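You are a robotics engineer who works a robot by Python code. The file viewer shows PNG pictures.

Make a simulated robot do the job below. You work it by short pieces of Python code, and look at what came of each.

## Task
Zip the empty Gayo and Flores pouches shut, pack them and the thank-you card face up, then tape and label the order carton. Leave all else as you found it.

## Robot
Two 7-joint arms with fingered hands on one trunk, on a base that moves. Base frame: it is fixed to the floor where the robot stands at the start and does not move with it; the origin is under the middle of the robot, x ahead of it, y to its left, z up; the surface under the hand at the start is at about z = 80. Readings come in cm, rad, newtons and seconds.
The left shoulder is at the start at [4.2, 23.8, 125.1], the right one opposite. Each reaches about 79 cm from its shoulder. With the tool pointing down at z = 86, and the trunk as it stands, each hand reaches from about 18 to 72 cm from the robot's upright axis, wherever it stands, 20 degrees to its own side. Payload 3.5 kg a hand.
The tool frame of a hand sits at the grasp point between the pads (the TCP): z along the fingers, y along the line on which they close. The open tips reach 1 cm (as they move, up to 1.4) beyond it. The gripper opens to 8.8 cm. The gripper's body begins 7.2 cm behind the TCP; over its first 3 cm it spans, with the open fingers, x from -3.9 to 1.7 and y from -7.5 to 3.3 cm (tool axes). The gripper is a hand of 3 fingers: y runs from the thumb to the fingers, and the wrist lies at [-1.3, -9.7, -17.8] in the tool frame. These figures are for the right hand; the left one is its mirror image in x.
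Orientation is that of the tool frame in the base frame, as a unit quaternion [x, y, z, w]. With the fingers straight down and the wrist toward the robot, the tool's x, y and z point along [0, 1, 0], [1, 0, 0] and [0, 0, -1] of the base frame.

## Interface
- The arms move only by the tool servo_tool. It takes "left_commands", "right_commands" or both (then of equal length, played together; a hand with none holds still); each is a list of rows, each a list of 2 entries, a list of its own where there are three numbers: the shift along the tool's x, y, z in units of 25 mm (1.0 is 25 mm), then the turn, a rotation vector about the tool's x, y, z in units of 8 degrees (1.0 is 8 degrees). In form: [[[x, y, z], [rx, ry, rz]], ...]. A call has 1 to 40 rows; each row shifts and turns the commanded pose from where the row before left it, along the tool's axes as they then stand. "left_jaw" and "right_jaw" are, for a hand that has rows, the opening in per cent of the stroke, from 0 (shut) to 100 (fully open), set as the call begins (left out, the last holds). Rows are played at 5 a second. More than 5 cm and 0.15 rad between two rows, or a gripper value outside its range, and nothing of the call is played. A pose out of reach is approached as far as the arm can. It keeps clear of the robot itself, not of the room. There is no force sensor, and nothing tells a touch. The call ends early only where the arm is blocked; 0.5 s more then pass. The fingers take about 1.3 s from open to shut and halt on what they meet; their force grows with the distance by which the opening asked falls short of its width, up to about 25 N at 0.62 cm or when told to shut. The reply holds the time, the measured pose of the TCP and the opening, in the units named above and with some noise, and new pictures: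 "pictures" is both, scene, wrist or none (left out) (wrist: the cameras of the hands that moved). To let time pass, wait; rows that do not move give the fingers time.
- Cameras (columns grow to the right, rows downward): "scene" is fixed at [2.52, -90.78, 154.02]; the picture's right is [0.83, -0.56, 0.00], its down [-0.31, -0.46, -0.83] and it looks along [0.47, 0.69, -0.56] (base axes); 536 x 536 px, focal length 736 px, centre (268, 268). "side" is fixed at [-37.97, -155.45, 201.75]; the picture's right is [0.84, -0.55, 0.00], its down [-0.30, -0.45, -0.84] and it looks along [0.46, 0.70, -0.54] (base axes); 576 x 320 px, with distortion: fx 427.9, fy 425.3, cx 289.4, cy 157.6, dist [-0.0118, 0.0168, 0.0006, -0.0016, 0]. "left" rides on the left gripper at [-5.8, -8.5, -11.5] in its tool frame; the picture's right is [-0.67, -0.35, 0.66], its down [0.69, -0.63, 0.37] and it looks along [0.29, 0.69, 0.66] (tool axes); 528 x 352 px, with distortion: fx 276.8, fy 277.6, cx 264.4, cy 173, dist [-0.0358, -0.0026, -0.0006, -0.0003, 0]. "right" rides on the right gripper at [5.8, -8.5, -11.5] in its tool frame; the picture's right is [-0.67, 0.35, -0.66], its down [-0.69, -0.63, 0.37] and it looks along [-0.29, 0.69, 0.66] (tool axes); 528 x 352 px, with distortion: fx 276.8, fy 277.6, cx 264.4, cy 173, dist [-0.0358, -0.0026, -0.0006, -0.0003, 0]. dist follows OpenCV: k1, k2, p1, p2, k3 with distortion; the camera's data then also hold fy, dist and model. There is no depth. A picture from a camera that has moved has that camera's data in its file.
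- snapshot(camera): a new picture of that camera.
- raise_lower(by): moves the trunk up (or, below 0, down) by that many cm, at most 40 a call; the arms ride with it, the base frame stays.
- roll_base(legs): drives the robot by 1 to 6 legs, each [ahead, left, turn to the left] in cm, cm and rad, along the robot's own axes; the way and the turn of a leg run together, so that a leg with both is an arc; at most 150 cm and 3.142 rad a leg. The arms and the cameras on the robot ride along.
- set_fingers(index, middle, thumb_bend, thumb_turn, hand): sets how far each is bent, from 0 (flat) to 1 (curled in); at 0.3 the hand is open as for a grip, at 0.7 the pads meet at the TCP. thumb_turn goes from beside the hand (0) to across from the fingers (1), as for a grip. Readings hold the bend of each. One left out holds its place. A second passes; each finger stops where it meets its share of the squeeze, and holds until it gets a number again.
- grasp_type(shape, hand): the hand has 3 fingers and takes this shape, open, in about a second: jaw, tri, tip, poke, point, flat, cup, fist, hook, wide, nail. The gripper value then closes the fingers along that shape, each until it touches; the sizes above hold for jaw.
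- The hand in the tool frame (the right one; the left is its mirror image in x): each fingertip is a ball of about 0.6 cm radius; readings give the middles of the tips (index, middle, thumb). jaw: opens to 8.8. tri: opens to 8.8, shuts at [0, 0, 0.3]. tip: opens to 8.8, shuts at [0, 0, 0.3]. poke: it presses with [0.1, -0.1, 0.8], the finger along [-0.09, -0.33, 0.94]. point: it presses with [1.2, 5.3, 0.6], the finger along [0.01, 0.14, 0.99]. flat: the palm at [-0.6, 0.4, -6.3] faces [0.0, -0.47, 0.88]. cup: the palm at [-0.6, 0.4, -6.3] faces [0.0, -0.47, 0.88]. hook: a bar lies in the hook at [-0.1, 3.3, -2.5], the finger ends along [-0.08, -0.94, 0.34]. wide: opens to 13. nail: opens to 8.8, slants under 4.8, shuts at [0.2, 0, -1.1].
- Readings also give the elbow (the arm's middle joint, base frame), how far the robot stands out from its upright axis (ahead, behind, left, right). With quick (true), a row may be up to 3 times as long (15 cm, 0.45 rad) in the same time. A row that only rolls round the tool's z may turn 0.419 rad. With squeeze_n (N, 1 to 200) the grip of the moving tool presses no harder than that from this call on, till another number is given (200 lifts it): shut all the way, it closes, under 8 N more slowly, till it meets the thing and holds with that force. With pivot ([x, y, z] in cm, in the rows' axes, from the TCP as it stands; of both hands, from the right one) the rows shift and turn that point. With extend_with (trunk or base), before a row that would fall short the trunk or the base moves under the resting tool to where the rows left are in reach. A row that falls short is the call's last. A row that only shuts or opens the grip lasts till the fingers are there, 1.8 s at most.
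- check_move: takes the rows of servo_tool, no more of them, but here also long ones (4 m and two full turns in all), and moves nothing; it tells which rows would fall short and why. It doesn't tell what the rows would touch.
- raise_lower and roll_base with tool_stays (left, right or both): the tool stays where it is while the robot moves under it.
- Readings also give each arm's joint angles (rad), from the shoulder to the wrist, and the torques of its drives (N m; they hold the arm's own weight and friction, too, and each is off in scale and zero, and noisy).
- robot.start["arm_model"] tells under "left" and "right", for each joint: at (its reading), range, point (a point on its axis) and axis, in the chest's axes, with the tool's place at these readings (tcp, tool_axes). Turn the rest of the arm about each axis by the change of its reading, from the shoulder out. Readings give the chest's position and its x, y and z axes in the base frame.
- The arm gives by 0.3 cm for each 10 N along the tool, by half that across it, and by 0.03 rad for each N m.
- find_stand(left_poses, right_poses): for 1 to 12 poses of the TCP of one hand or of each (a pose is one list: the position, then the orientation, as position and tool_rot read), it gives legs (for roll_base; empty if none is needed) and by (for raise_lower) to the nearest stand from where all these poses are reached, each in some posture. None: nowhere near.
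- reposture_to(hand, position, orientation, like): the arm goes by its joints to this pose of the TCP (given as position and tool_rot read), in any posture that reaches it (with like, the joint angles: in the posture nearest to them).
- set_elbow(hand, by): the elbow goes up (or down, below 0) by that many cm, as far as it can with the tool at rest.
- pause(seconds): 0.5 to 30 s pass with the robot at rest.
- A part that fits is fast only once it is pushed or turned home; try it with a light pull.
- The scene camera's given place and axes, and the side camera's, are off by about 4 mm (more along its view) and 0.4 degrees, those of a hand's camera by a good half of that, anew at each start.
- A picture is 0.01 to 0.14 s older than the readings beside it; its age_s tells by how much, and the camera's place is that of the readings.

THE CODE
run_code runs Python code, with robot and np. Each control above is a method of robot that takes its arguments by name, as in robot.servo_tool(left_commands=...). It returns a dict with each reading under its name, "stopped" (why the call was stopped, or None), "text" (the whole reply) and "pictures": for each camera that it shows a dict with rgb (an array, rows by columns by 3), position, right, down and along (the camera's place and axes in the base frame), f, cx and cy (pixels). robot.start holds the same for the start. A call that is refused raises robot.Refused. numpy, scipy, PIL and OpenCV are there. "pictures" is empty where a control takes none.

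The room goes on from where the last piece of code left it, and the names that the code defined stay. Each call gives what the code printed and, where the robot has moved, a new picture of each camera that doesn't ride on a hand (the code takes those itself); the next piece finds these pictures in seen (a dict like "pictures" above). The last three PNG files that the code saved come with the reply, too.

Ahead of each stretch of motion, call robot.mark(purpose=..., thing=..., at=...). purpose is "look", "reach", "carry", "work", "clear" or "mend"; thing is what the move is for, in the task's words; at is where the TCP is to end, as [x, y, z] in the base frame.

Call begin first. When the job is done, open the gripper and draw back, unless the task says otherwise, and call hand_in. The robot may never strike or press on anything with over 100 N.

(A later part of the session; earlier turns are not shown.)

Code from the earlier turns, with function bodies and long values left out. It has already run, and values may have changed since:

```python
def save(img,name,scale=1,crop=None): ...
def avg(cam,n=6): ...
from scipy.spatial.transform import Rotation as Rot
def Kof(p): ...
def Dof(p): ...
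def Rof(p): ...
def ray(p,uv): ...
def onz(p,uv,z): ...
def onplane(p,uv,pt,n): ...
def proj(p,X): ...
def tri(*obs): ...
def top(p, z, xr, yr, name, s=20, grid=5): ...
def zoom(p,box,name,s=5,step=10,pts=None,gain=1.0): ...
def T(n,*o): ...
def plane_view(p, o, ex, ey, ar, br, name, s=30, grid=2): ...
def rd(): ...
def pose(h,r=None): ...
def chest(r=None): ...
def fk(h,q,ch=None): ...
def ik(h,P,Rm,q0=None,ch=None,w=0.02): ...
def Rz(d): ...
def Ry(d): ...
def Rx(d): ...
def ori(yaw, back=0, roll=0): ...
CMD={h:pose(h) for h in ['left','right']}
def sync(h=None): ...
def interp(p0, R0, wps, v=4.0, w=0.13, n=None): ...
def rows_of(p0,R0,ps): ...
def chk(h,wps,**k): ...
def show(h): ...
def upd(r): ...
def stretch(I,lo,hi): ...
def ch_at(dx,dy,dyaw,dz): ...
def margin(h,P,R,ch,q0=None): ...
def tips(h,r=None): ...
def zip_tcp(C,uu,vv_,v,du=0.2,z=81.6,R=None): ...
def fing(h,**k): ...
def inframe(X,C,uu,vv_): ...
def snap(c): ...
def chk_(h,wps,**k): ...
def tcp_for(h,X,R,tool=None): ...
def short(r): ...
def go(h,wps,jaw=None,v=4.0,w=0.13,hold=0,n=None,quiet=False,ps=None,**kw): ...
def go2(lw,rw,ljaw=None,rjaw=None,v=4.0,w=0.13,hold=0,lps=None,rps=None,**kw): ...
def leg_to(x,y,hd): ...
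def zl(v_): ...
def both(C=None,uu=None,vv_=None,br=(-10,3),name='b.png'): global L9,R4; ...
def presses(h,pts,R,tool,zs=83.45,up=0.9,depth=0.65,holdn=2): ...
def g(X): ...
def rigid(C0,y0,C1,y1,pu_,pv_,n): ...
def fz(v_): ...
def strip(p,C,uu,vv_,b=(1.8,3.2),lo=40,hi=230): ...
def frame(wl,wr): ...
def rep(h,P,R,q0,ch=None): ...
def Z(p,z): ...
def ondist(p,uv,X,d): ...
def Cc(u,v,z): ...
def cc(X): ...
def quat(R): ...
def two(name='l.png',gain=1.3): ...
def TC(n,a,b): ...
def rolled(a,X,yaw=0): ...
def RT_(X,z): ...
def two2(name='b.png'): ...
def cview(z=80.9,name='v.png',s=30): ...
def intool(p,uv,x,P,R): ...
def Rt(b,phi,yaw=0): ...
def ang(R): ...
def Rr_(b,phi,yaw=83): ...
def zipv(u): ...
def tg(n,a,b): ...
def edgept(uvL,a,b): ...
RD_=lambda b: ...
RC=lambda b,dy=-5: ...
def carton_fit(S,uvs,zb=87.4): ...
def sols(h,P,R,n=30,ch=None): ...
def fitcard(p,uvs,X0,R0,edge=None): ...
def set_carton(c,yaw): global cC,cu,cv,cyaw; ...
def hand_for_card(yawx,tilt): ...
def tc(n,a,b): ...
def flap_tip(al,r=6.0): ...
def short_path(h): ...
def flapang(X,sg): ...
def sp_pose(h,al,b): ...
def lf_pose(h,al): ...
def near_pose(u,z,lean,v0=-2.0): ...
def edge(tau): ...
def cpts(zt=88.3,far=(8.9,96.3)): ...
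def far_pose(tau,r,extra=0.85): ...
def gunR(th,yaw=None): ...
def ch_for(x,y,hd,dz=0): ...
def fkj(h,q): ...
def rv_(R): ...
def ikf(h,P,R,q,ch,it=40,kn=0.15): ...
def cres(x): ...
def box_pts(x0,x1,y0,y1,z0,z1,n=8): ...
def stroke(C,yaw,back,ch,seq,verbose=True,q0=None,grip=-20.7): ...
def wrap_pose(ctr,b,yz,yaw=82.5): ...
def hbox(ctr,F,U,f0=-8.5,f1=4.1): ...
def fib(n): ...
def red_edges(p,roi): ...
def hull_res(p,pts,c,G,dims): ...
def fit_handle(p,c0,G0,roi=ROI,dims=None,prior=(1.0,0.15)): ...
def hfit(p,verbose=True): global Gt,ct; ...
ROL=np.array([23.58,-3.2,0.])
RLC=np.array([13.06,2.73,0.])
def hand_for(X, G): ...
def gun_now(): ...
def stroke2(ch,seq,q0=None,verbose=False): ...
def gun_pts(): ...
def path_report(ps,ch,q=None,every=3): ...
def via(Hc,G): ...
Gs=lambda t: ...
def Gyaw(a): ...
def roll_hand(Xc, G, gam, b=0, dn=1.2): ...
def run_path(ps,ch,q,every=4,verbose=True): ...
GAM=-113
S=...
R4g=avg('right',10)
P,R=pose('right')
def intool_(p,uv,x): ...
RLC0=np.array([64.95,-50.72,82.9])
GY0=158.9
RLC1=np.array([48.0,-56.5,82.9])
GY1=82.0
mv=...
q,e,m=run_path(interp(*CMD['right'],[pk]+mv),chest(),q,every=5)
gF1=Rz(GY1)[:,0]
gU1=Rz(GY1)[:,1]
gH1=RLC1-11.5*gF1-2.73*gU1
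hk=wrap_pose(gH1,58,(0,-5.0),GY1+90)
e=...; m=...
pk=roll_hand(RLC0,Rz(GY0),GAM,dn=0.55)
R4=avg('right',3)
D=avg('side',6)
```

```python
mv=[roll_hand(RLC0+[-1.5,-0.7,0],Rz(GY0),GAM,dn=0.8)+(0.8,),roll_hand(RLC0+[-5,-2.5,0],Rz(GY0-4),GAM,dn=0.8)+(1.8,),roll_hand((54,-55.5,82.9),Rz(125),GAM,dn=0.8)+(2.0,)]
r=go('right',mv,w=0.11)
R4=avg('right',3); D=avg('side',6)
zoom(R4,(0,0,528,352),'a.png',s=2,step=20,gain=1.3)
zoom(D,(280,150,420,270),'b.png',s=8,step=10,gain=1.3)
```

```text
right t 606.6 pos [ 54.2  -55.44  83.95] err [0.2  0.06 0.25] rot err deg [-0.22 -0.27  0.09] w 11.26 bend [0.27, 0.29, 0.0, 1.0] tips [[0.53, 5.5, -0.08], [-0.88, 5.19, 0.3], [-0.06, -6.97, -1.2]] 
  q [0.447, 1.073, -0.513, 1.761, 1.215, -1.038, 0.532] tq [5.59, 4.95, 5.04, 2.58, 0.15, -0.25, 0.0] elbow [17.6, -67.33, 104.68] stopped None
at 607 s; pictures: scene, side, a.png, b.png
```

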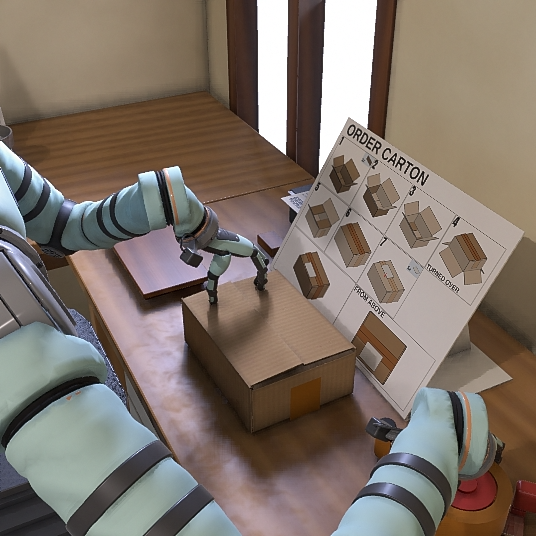

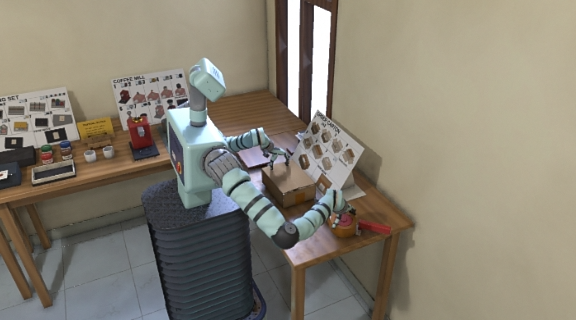

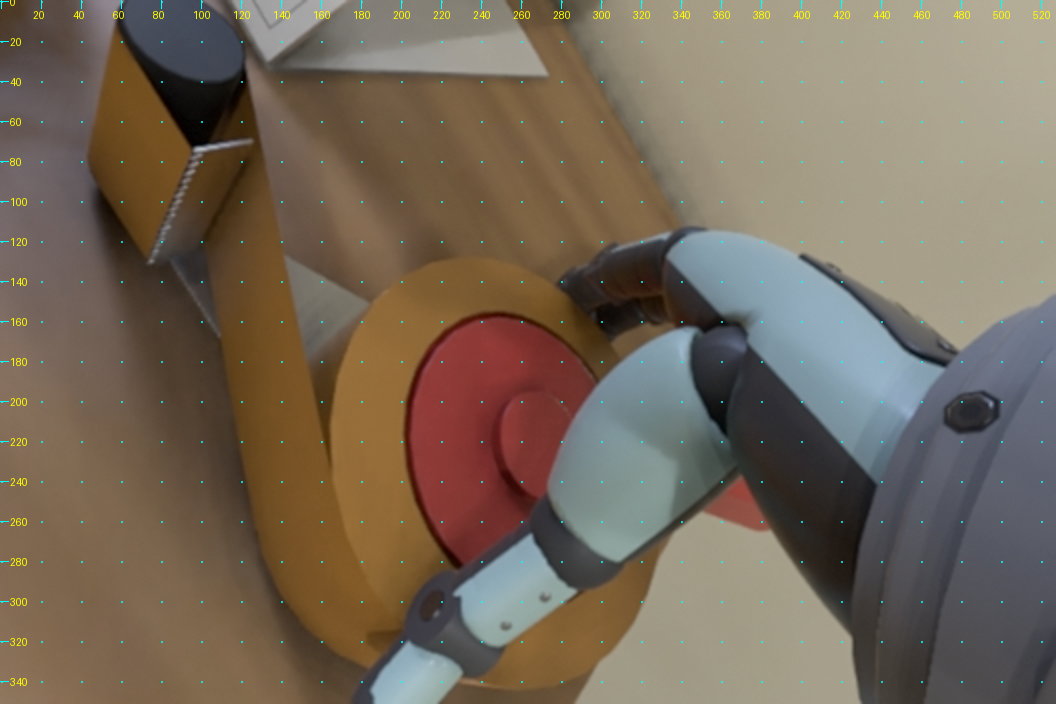

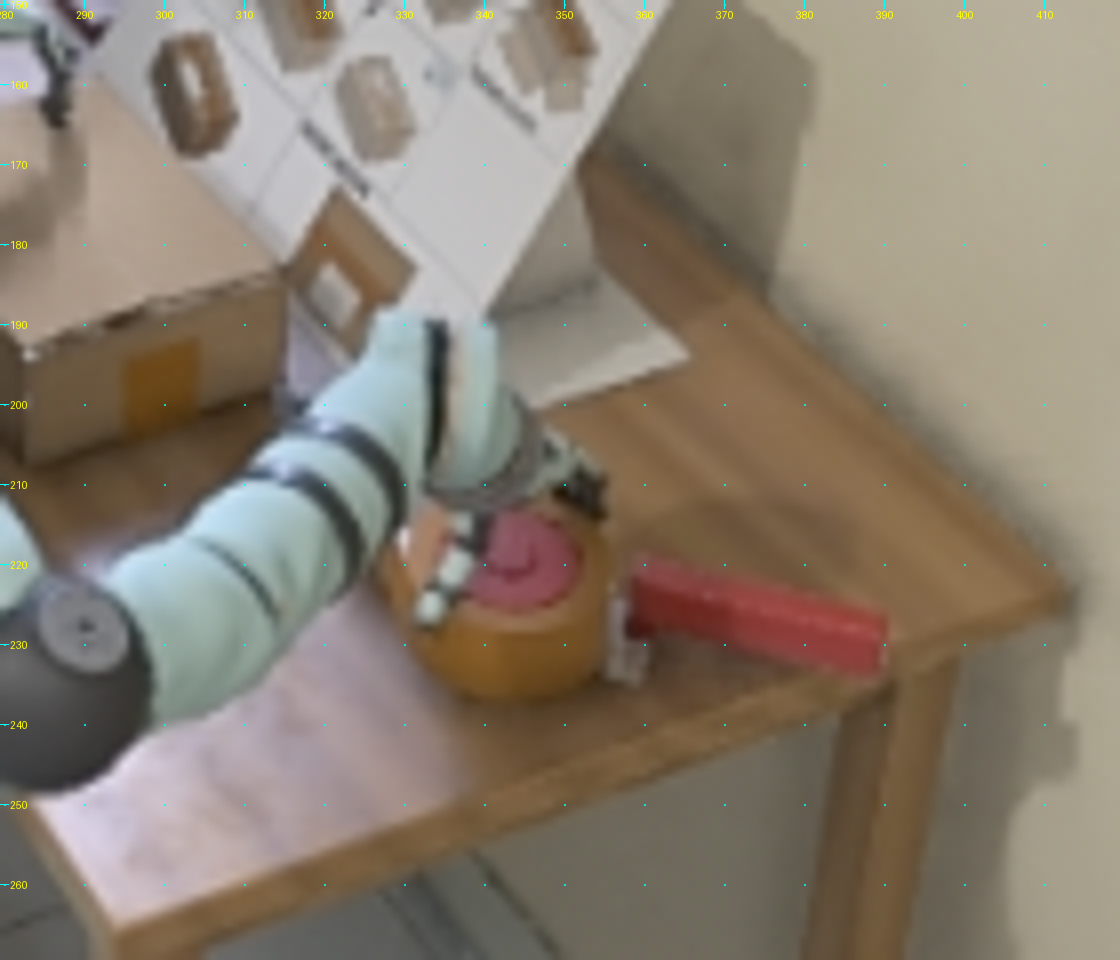

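```python
r=go('right',[roll_hand(RLC1+[0.2,-0.1,0],Rz(GY1),GAM,dn=0.85)+(2.0,)],w=0.12)
R4=avg('right',3); D=avg('side',6)
zoom(R4,(0,0,528,352),'a.png',s=2,step=20,gain=1.3)
zoom(D,(280,170,400,290),'b.png',s=9,step=10,gain=1.3)
top(R4,85.3,(40,62),(-70,-42),'c.png',s=36,grid=2);
```

```text
right t 608.5 pos [ 48.39 -56.57  83.9 ] err [0.19 0.03 0.15] rot err deg [ 0.1   0.06 -0.18] w 11.26 bend [0.28, 0.29, 0.0, 1.0] tips [[0.53, 5.5, -0.08], [-0.87, 5.11, 0.32], [0.09, -7.0, -1.23]] 
  q [0.253, 0.958, -0.387, 2.056, 0.866, -1.662, 1.627] tq [5.04, 4.1, 4.7, 3.17, 0.13, -0.2, 0.05] elbow [13.85, -65.67, 100.71] stopped None
at 608 s; pictures: scene, side, a.png, b.png, c.png
```

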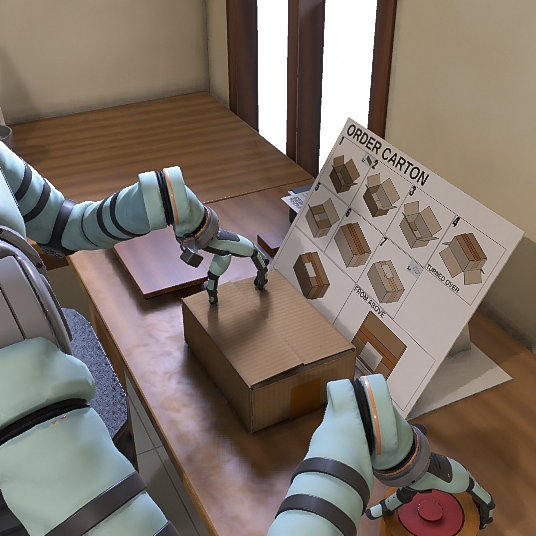

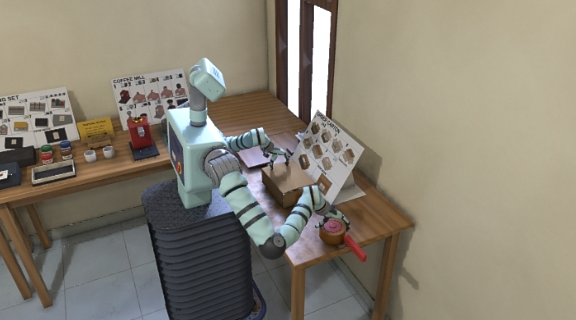

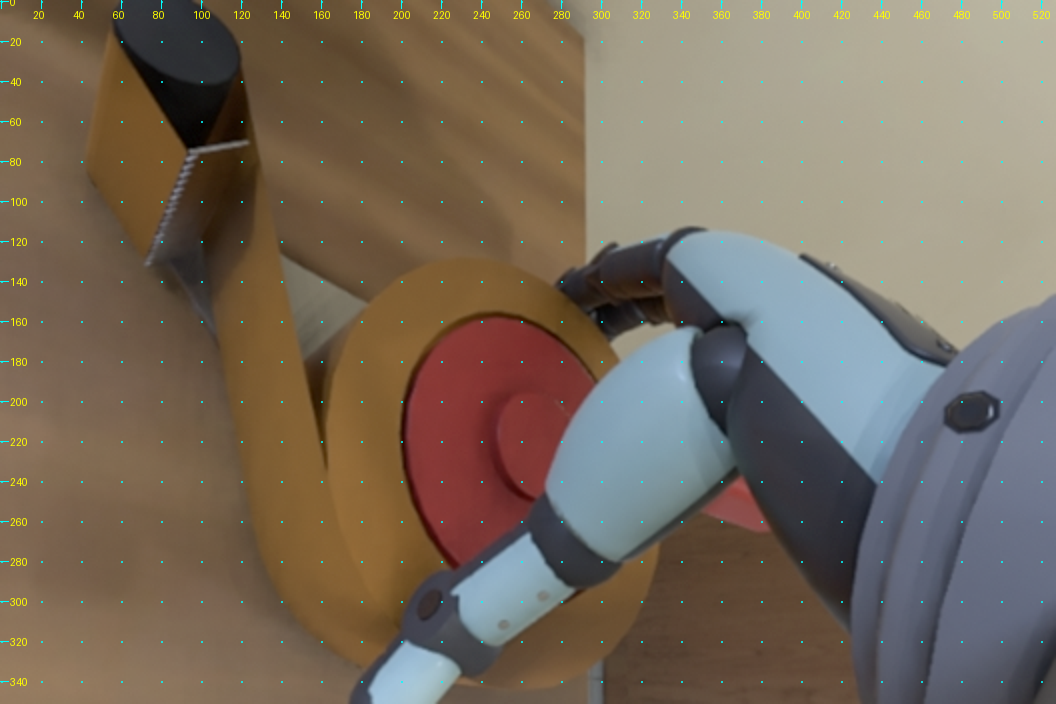

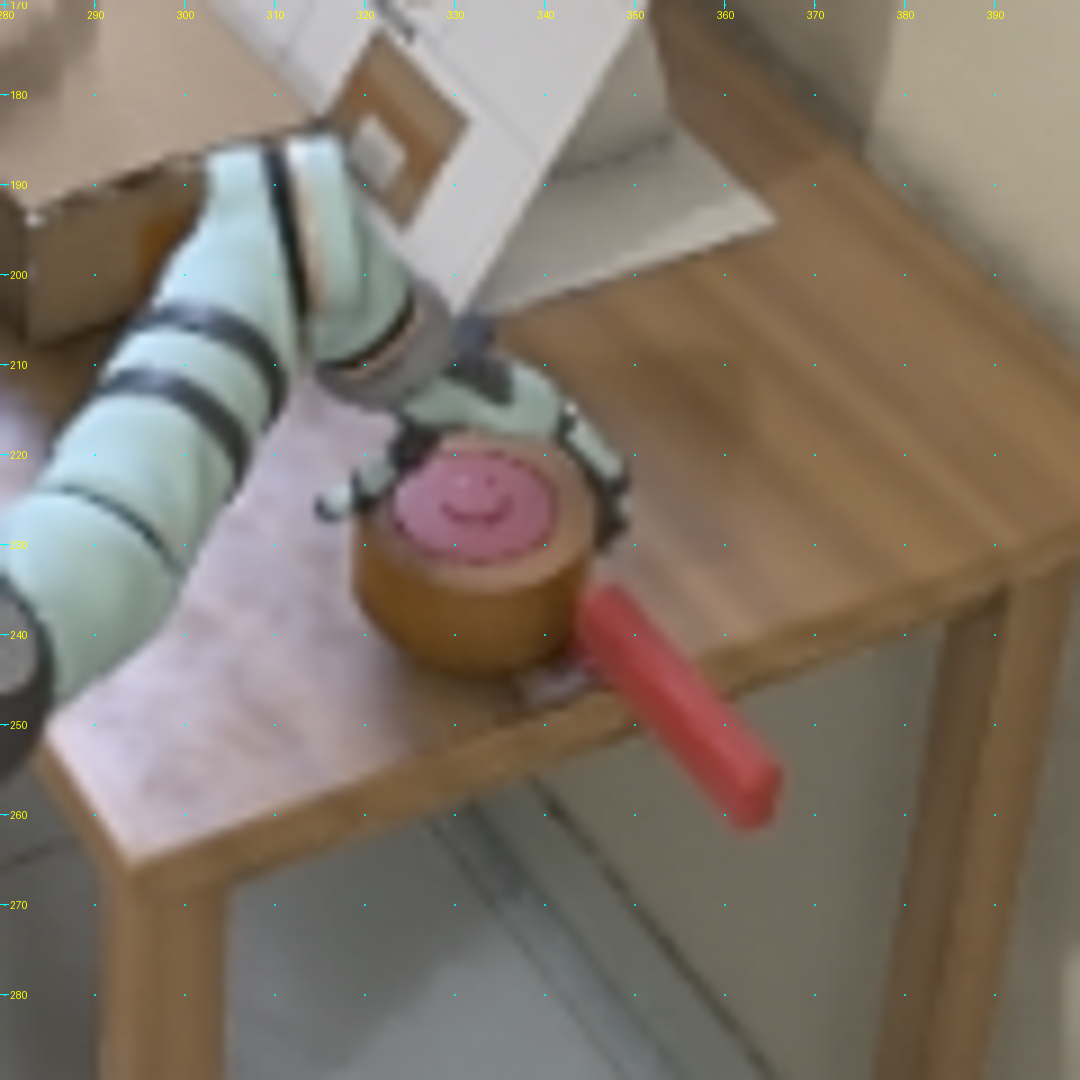

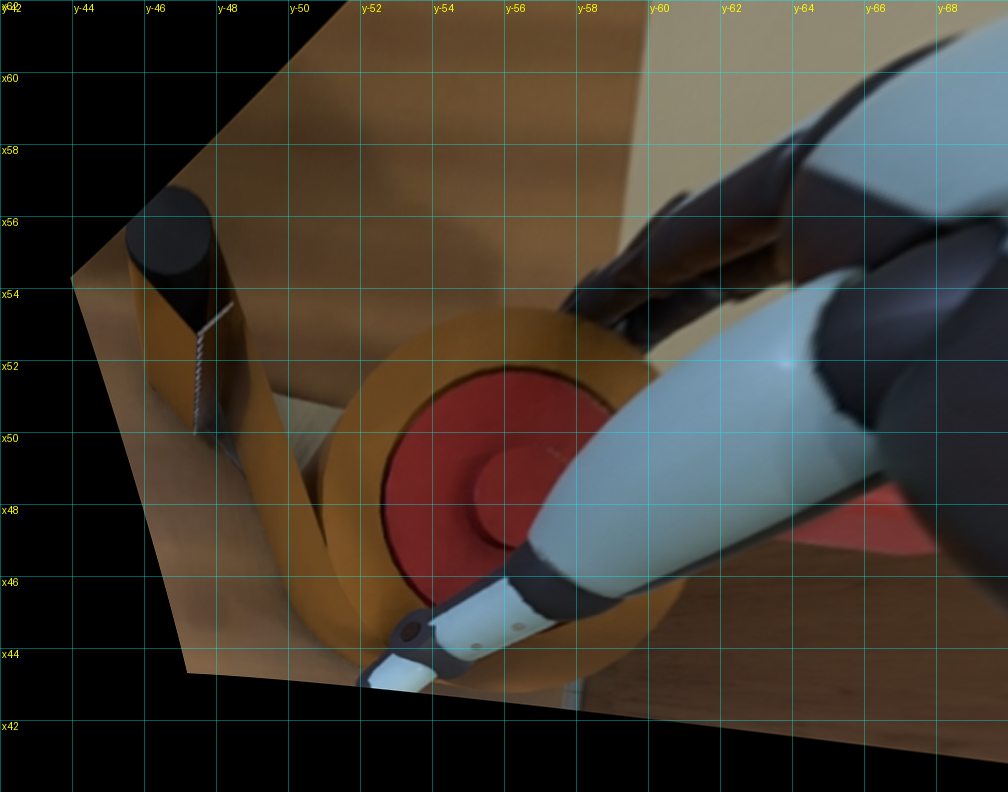

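```python
E=[onz(R4,uv,80) for uv in [(291,40),(291,125),(293,345)]]; print(np.round(E,2))
RLC1=np.array([48.05,-56.3,82.9]); GY1=81.4
gF1=Rz(GY1)[:,0]; gU1=Rz(GY1)[:,1]
pe=RLC1-8.75*gF1-2.73*gU1; print('plate end on handle axis',np.round(pe,2))
ee=(E[0]-E[2])/np.linalg.norm(E[0]-E[2]); nn=np.array([ee[1],-ee[0],0]); print('overhang',(pe-E[2])@nn,ee)
```

```text
[[ 76.04 -67.16  80.  ]
 [ 61.31 -65.25  80.  ]
 [ 41.8  -63.02  80.  ]]
plate end on handle axis [ 49.44 -65.36  82.9 ]
overhang 1.410129577812033 [ 0.99 -0.12  0.  ]
at 608 s; pictures: none, as the robot has not moved
```

```python
gH1=pe-2.7*gF1; P,R=CMD['right']
robot.mark(purpose='mend',thing='tape gun',at=[round(float(x),1) for x in wrap_pose(gH1,60,(-0.2,-5.1),GY1+90)[0]])
r=go('right',None,ps=[(P,R),(P+[0,0,0.3],R),(P+[0,0,1.5],R),(P+[-0.5,-0.5,4],R),(P+[-1.5,-1.8,7],Rz(7)@R)],jaw=100)
r=upd(robot.grasp_type(shape='hook',hand='right')); print(r['right_fingertips'],r['right_bend'],r['right_width'])
hk=wrap_pose(gH1,60,(-0.2,-5.1),GY1+90)
wp=[(np.array([45.5,-64,94.0]),ori(50,15)),(hk[0]+5.5*gU1-1.0*gF1+[0,0,11],ori(125,42)),(hk[0]+5.2*gU1-0.6*gF1+[0,0,3],hk[1]),(hk[0]+4.2*gU1-0.2*gF1,hk[1],2.0)]
t=chk_('right',wp+[hk]); print(t)
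ps=interp(*CMD['right'],wp,w=.148)
q2,e,m=run_path(ps,chest(),np.array(rd()['right_joint angles']),every=5)
```

```text
right t 611.0 pos [ 46.91 -58.46  90.77] err [ 0.21 -0.06  0.02] rot err deg [-0.19 -0.12  0.33] w 12.99 bend [0.13, 0.15, 0.0, 1.0] tips [[0.45, 6.97, -1.12], [-0.9, 7.0, -1.05], [0.05, -7.08, -1.25]] 
  q [0.208, 1.138, -0.215, 2.185, 1.107, -1.644, 1.497] tq [5.51, 5.12, 6.48, 3.19, -0.3, 0.02, 0.04] elbow [11.95, -68.69, 104.93] stopped None
[[0.65, 2.83, -1.47], [-0.82, 3.16, -0.88], [4.14, 4.17, -3.51]] [0.59, 0.51, 0.75, 0.16] 4.01
every row is in reach
0 e 0.0 m 0.37 [ 0.2   1.19 -0.19  2.15  1.18 -1.53  1.29] el [ 12. -70. 107.] wr [ 37. -57. 109.] cam [ 40. -51. 103.]
5 e 0.0 m 0.62 [ 0.26  1.32 -0.15  1.89  1.77 -1.39  0.23] el [ 12. -71. 111.] wr [ 40. -65. 112.] cam [ 37. -59. 106.]
10 e 0.0 m 0.77 [ 0.48  1.28 -0.27  1.67  2.09 -1.78 -0.4 ] el [ 16. -70. 111.] wr [ 45. -68. 114.] cam [ 38. -66. 107.]
15 e 0.0 m 0.84 [ 0.55  1.23 -0.36  1.67  1.99 -1.97 -0.9 ] el [ 18. -70. 110.] wr [ 47. -65. 112.] cam [ 41. -69. 106.]
20 e 0.0 m 0.72 [ 0.35  1.17 -0.27  1.79  1.63 -1.83 -1.59] el [ 15. -69. 107.] wr [ 43. -64. 108.] cam [ 42. -72. 102.]
25 e 0.0 m 0.57 [ 0.11  1.04 -0.18  1.75  1.26 -1.33 -2.43] el [ 10. -67. 102.] wr [ 38. -66.  99.] cam [ 42. -73.  95.]
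26 e 0.0 m 0.55 [ 0.13  1.01 -0.22  1.71  1.23 -1.3  -2.45] el [ 10. -67. 102.] wr [ 39. -65.  97.] cam [ 43. -73.  93.]
at 613 s; pictures: scene, side
```

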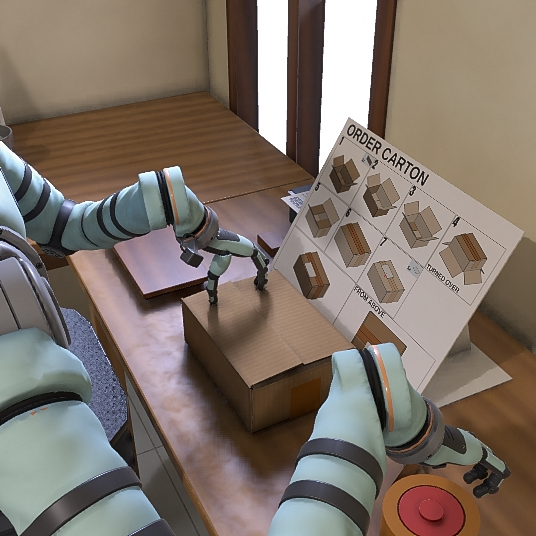

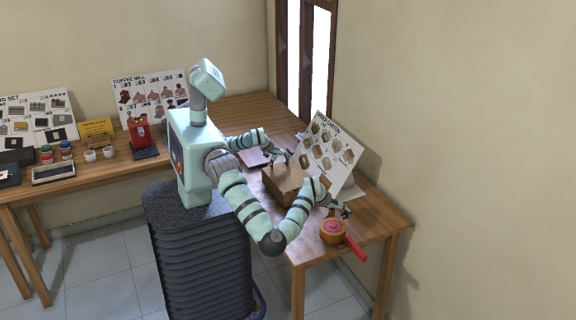

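```python
r=go('right',None,ps=ps)
R4=avg('right',3); D=avg('side',6)
zoom(R4,(0,0,528,352),'a.png',s=3,step=20,gain=1.3,pts=hbox(gH1,gF1,gU1))
zoom(D,(280,170,400,290),'b.png',s=9,step=10,gain=1.3)
```

```text
right t 618.5 pos [ 49.27 -68.17  80.3 ] err [0.15 0.07 0.12] rot err deg [ 0.13 -0.2   0.07] w 3.99 bend [0.59, 0.52, 0.75, 0.14] tips [[0.65, 2.83, -1.47], [-0.75, 3.13, -0.88], [4.2, 4.03, -3.46]] 
  q [0.106, 0.911, -0.106, 1.714, 1.208, -1.4, -2.496] tq [4.62, 6.15, 6.44, 4.06, -0.15, -0.04, 0.0] elbow [10.35, -64.94, 99.54] stopped None
at 618 s; pictures: scene, side, a.png, b.png
```

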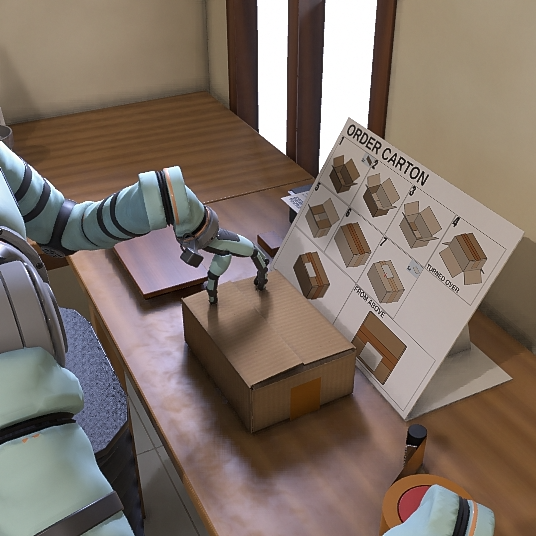

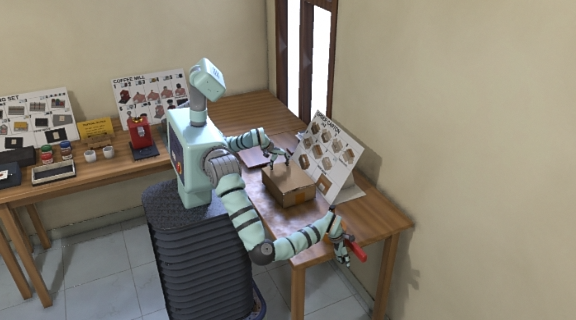

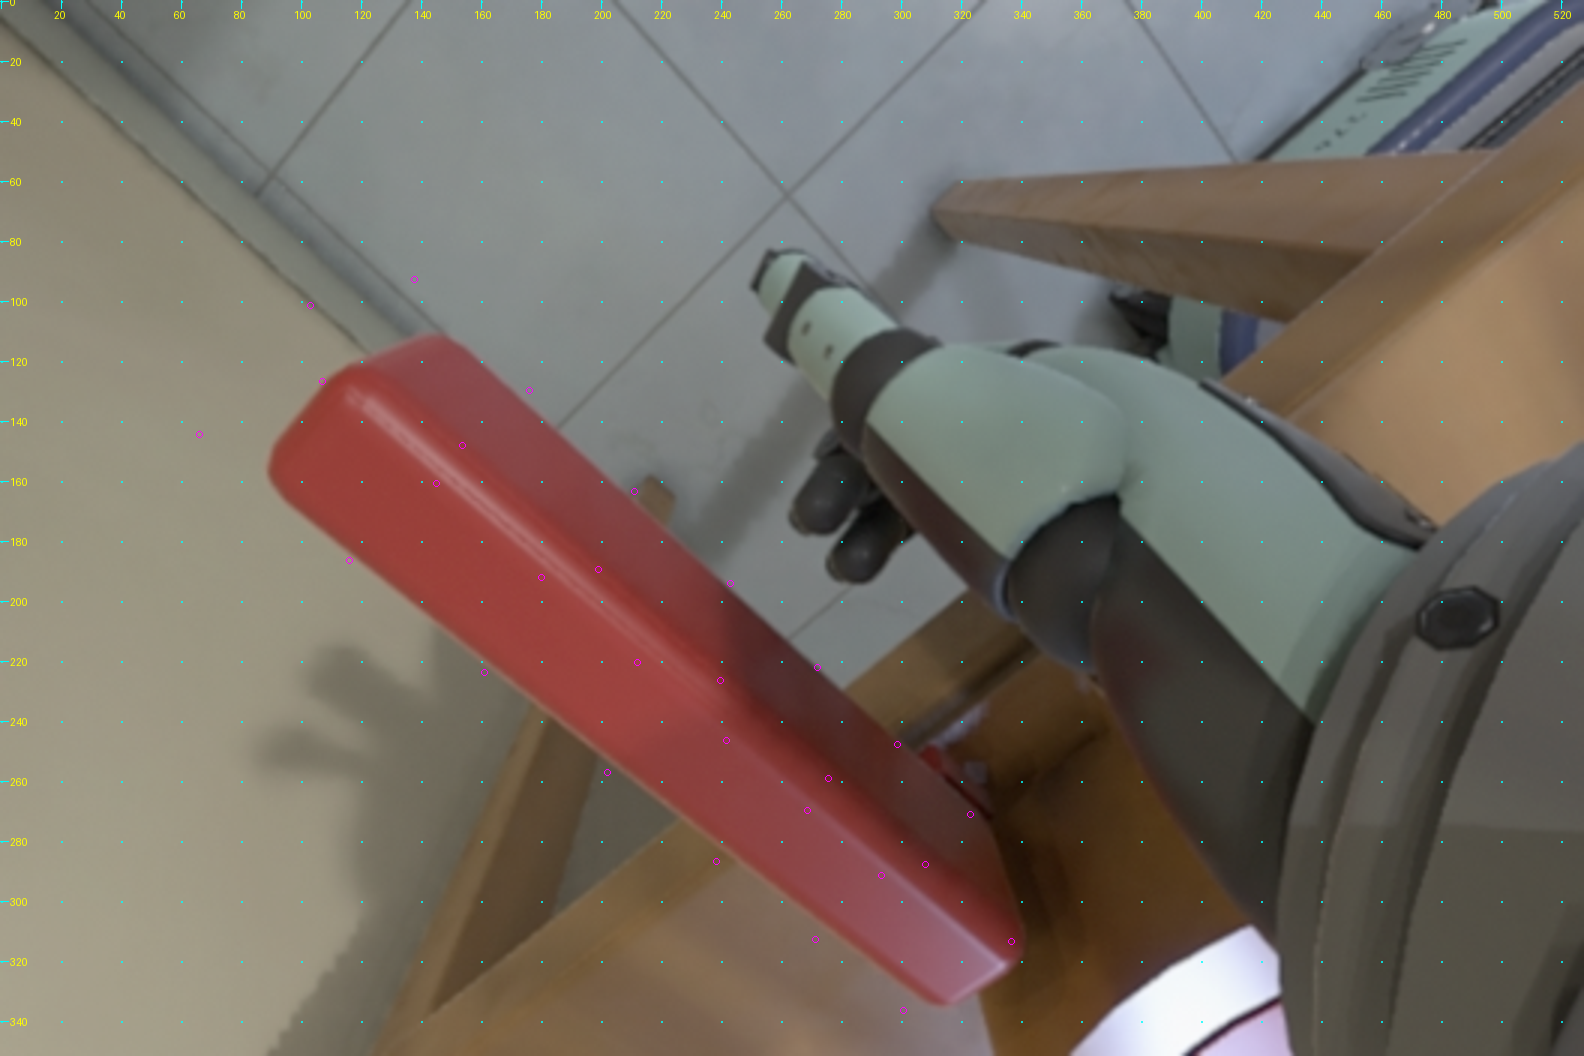

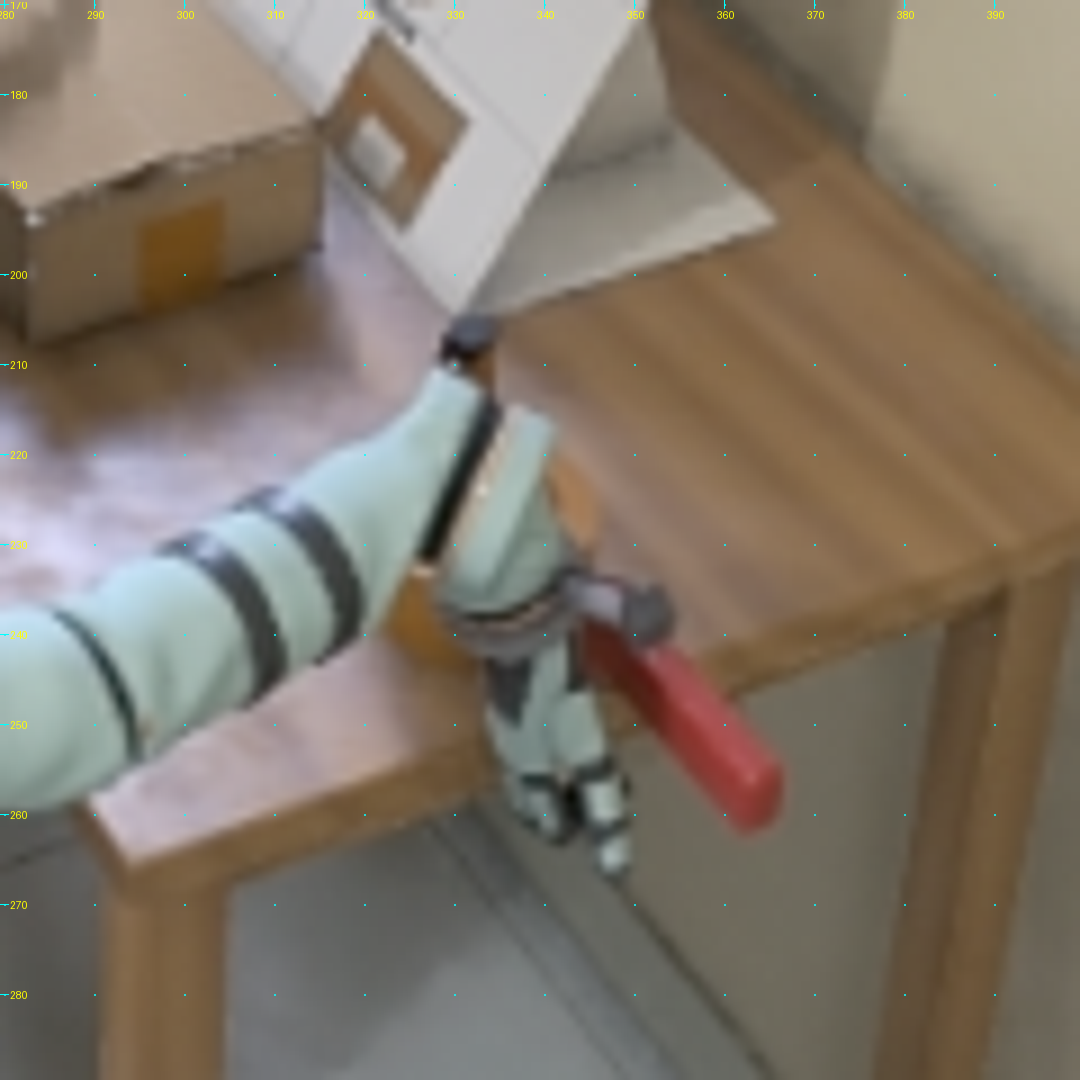

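```python
ROI2=[[(60,90),(200,90),(300,225),(270,235),(250,300),(60,200)],[(270,290),(300,320),(325,312),(320,340),(290,340)]]
c,G,rms,pts=fit_handle(R4,gH1-2.2*gF1,Rz(GY1),roi=ROI2)
print(np.round(c,2),np.round(np.degrees(Rot.from_matrix(Rz(GY1).T@G).as_rotvec()),1),rms,len(pts))
print('rel pred',np.round(Rz(GY1).T@(c-gH1),2))
for dims in ([13.0,2.2,2.9,0.45],[13.0,2.2,3.0,0.45],[12.8,2.15,2.8,0.45]):
    c2,G2,rms,pts=fit_handle(R4,gH1-2.2*gF1,Rz(GY1),roi=ROI2,dims=dims); print(dims,np.round(Rz(GY1).T@(c2-gH1),2),round(rms,2))
for uv,z in [((305,248),80.3),((325,232),80.3),((282,228),77.5),((300,238),79.8),((405,133),77.5),((420,150),79.8)]: print(np.round(Rz(GY1).T@(onz(R4,uv,z)-gH1),2))
zoom(R4,(240,170,400,345),'a.png',s=7,step=10,gain=1.8)
```

```text
[ 48.72 -69.63  83.  ] [ 4.3 -0.9  1.9] 0.4255791814327188 139
rel pred [-1.63  0.07  0.1 ]
[13.0, 2.2, 2.9, 0.45] [-1.49 -0.12 -0.28] 0.44
[13.0, 2.2, 3.0, 0.45] [-1.49 -0.14 -0.33] 0.42
[12.8, 2.15, 2.8, 0.45] [-1.56 -0.01 -0.06] 0.45
[ 3.07  0.86 -2.6 ]
[ 3.01  2.36 -2.6 ]
[ 2.68 -0.23 -5.4 ]
[ 2.67  0.91 -3.1 ]
[ 2.74  9.46 -5.4 ]
[ 2.81  9.   -3.1 ]
at 618 s; pictures: a.png
```

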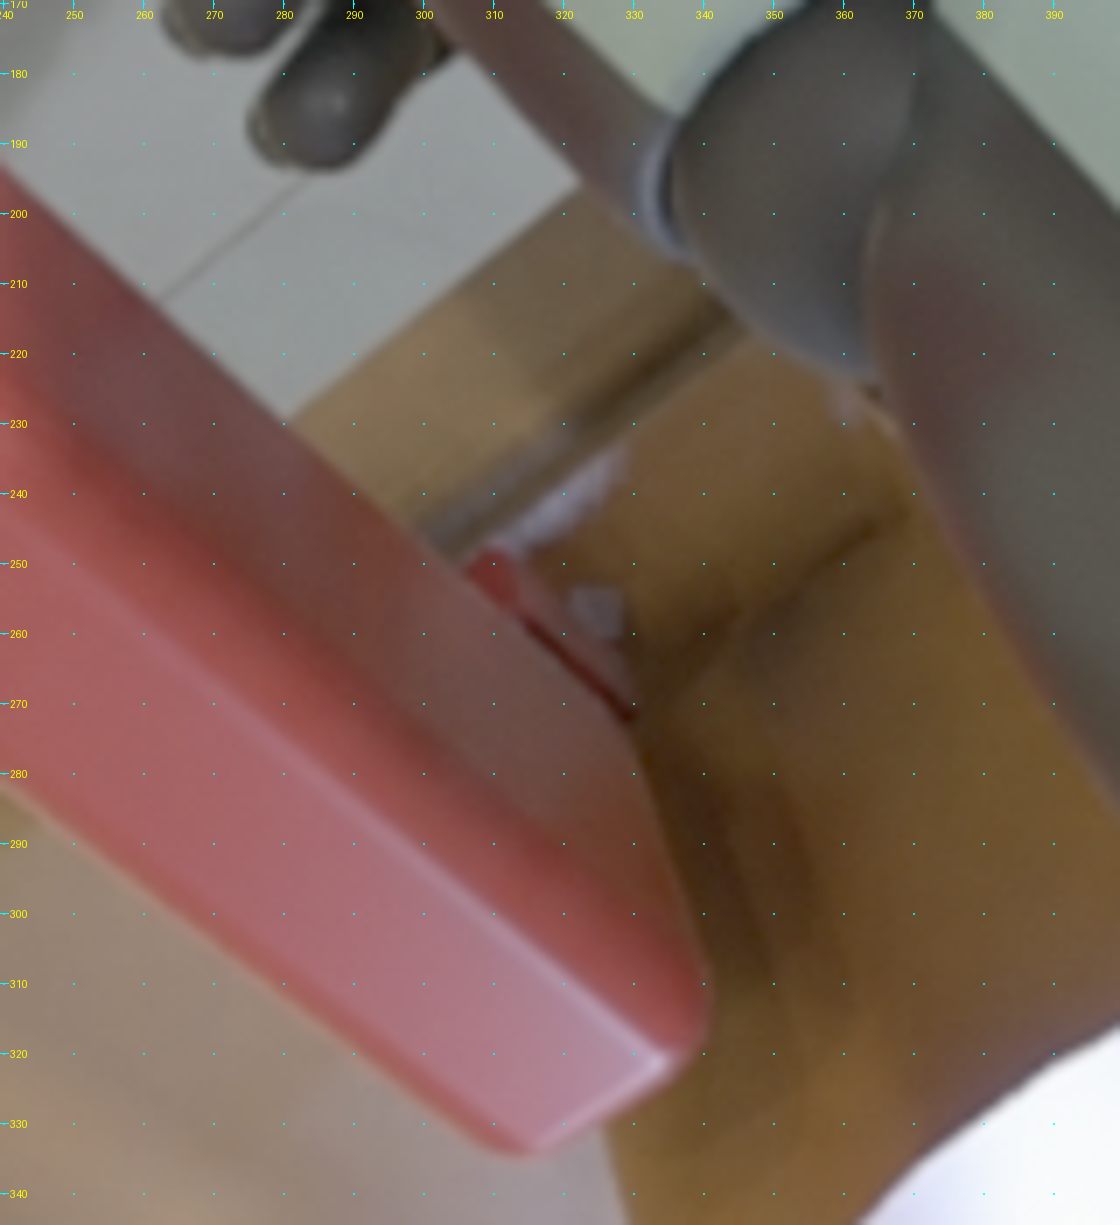

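```python
r=go('right',[(hk[0]+0.8*gU1-0.15*gF1,hk[1],1.0)])
R4a=avg('right',2)
r=go('right',[CMD['right']],jaw=0,hold=2)
R4=avg('right',3); D=avg('side',6)
zoom(R4a,(60,0,460,352),'c.png',s=2,step=20,gain=1.3)
zoom(R4,(0,0,528,352),'a.png',s=3,step=20,gain=1.3)
zoom(D,(280,170,400,290),'b.png',s=9,step=10,gain=1.3)
```

```text
right t 619.5 pos [ 52.57 -68.59  80.32] err [0.08 0.11 0.14] rot err deg [ 0.25 -0.09  0.04] w 3.99 bend [0.59, 0.52, 0.75, 0.14] tips [[0.65, 2.83, -1.47], [-0.75, 3.13, -0.88], [4.2, 4.03, -3.46]] 
  q [0.229, 0.888, -0.152, 1.592, 1.213, -1.405, -2.527] tq [5.67, 5.93, 6.37, 4.07, -0.21, 0.04, 0.01] elbow [13.32, -65.0, 99.16] stopped None
right t 621.2 pos [ 52.54 -68.61  80.3 ] err [0.05 0.09 0.12] rot err deg [ 0.08 -0.19 -0.15] w 0.98 bend [0.86, 0.89, 0.78, 0.13] tips [[0.59, 0.63, -3.44], [-0.83, 0.47, -3.63], [3.87, 4.18, -3.62]] 
  q [0.227, 0.888, -0.152, 1.593, 1.21, -1.403, -2.525] tq [6.54, 5.98, 6.82, 4.51, -0.15, 0.1, 0.01] elbow [13.57, -65.05, 99.2] stopped None
at 621 s; pictures: scene, side, c.png, a.png, b.png
```

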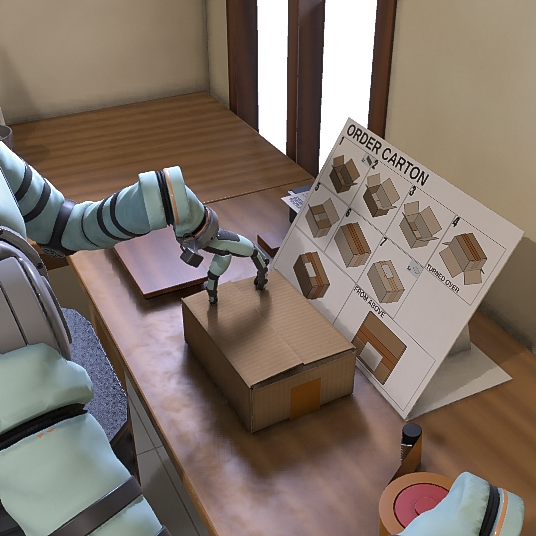

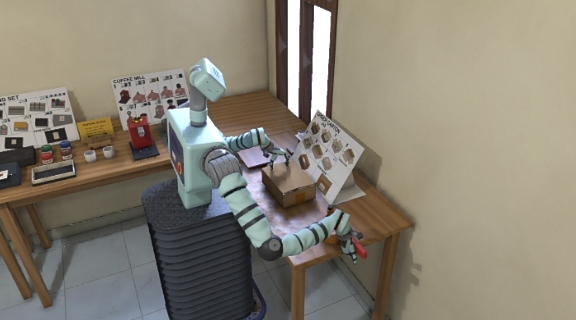

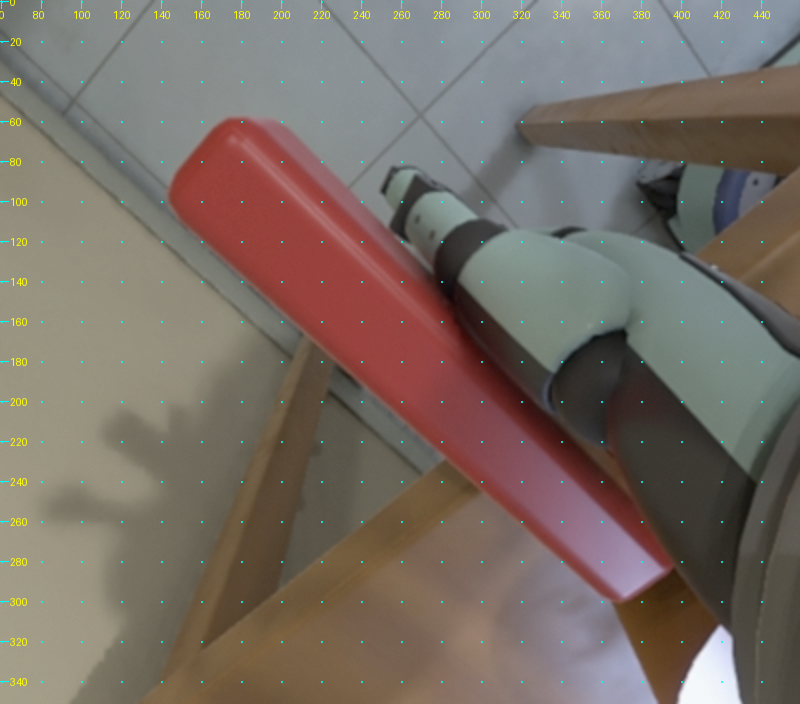

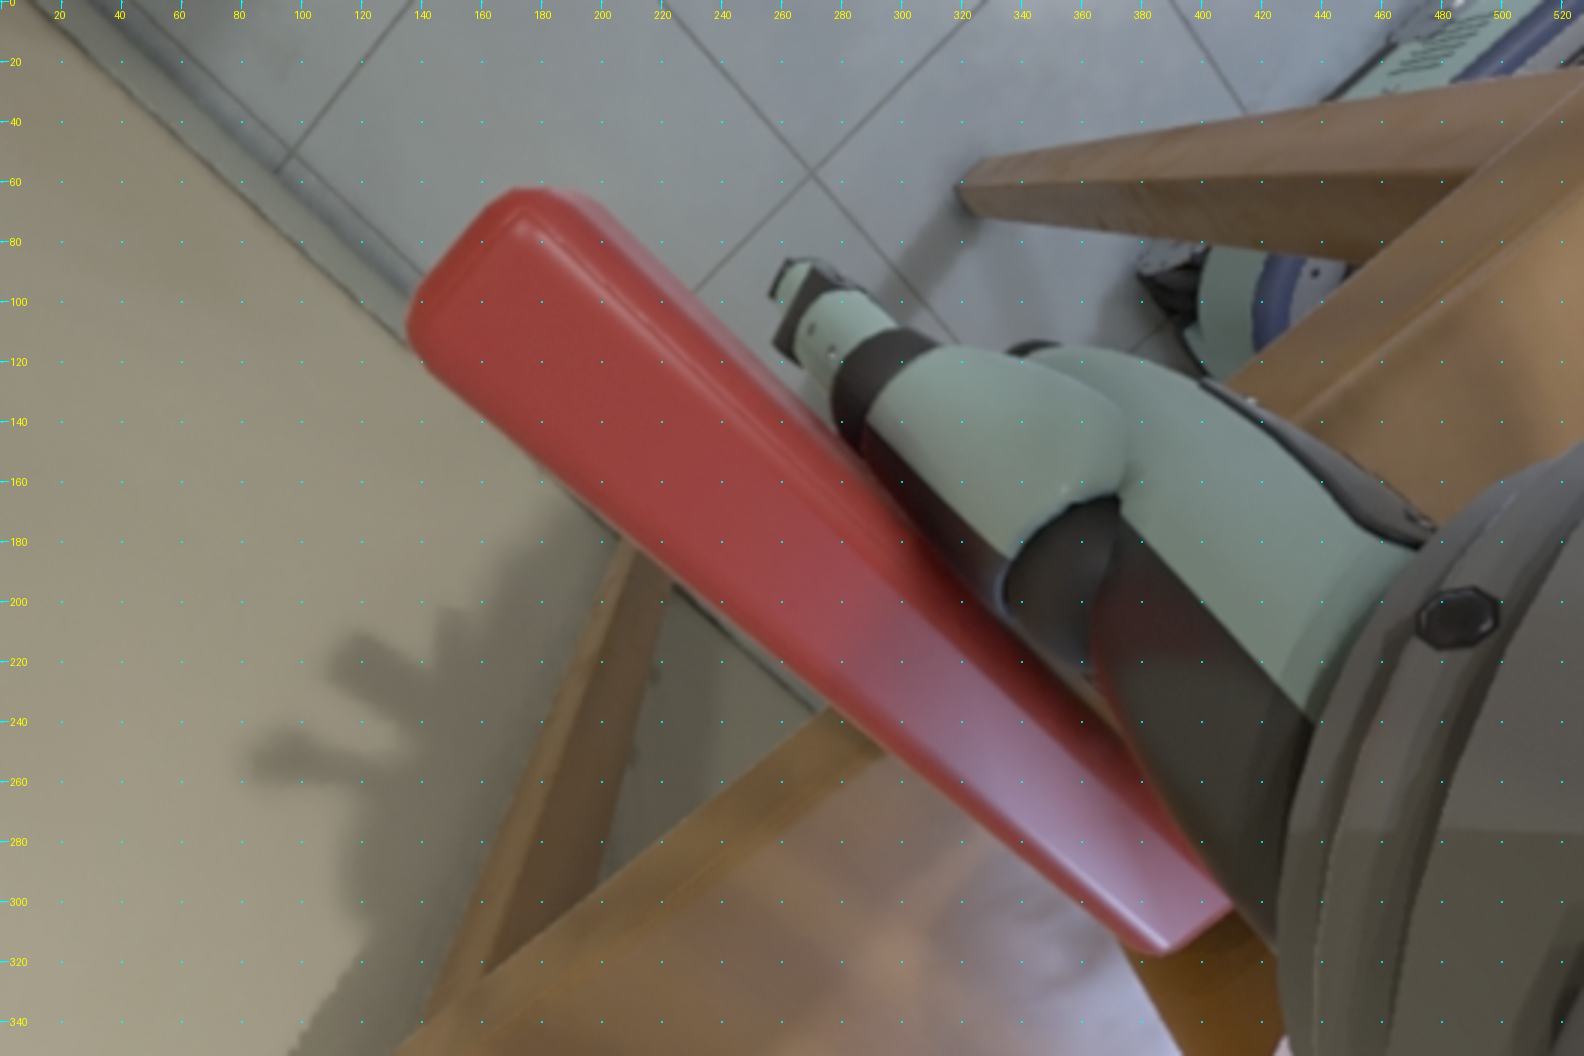

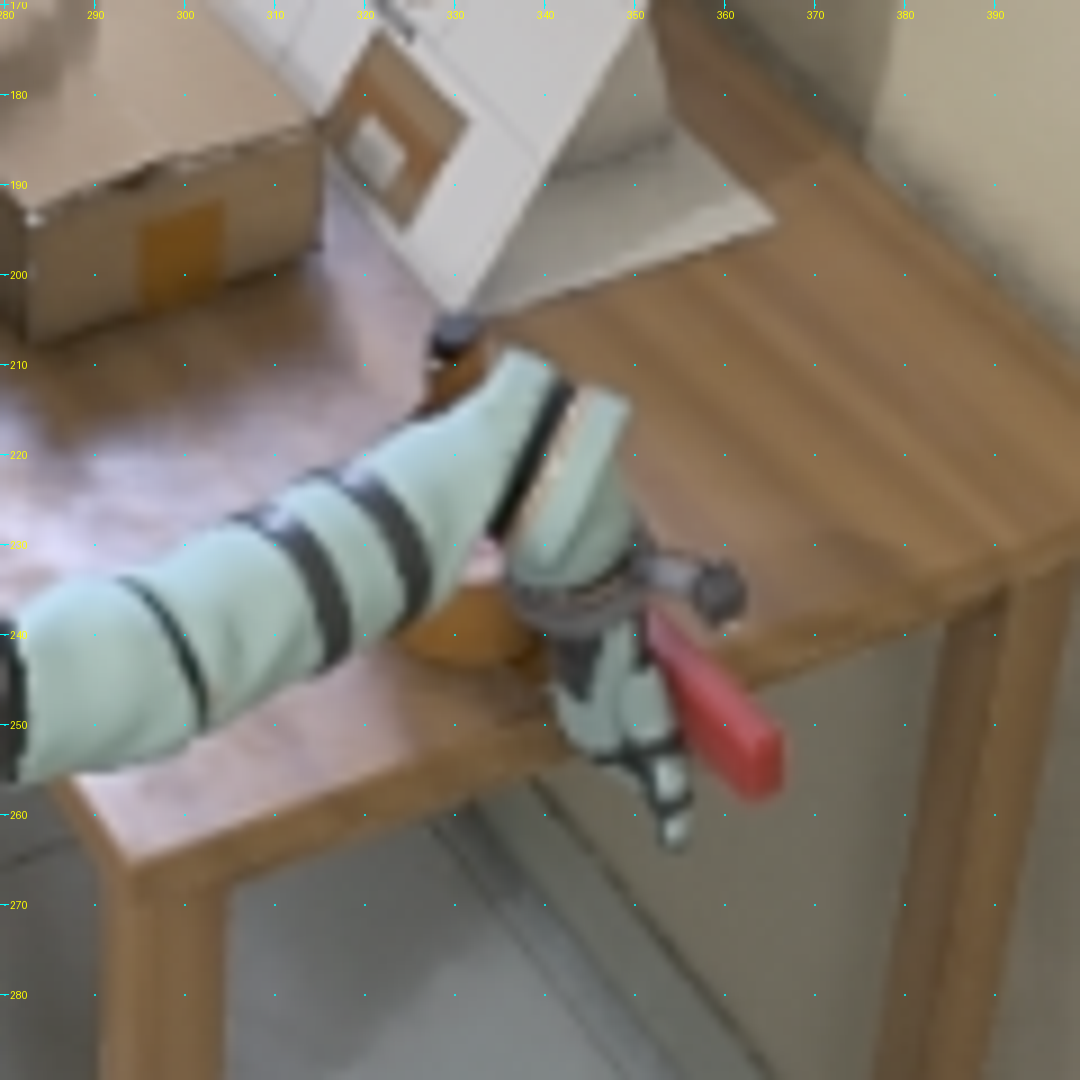

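```python
ROI=[[(100,0),(330,0),(262,118),(240,130),(200,150),(330,265),(380,300),(400,295),(400,330),(370,335),(60,200)]]
P,R=pose('right'); ct=R.T@(c+[0,0,1]-P); Gt=R.T@Rz(GY1+4)
def hfit(p,verbose=True,roi=None):
    global ct,Gt
    P,R=pose('right')
    c,G,rms,pts=fit_handle(p,P+R@ct,R@Gt,roi=roi or ROI)
    ct=R.T@(c-P); Gt=R.T@G
    if verbose: print('rms %.2f n %d'%(rms,len(pts)),'axis at x=0',np.round(ct-Gt[:,0]*ct[0]/Gt[0,0],2),'ctr x %.2f'%ct[0],'F',np.round(Gt[:,0],3),'b_eff %.1f'%np.degrees(np.arctan2(-Gt[2,1],Gt[1,1])))
    return c,G
c,G=hfit(R4); print(np.round(c,2),np.round(G,2))
r=fing('right',index=0.66,middle=0.66)
R4=avg('right',2); c,G=hfit(R4); print(np.round(c,2),np.round(G,2))
zoom(R4,(60,0,460,352),'c.png',s=2,step=20,gain=1.3)
```

```text
rms 0.51 n 138 axis at x=0 [ 0.   -1.49 -4.82] ctr x 1.35 F [-1.    0.04 -0.05] b_eff 58.0
[ 49.02 -69.45  84.  ] [[ 0.09 -1.   -0.04]
 [ 1.    0.09  0.01]
 [-0.01 -0.04  1.  ]]
right t 622.5 bend [0.85, 0.78, 0.76, 0.13] w 4.49 tips [[0.38, -0.61, -2.68], [-0.79, 0.6, -1.89], [3.95, 4.21, -3.54]] None
rms 10.02 n 196 axis at x=0 [ 0.   -2.21 -3.69] ctr x 0.92 F [-0.98  0.12 -0.12] b_eff 58.8
[ 50.46 -69.22  84.1 ] [[-0.01 -1.   -0.02]
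 [ 1.   -0.02  0.05]
 [-0.05 -0.02  1.  ]]
at 623 s; pictures: scene, side, c.png
```

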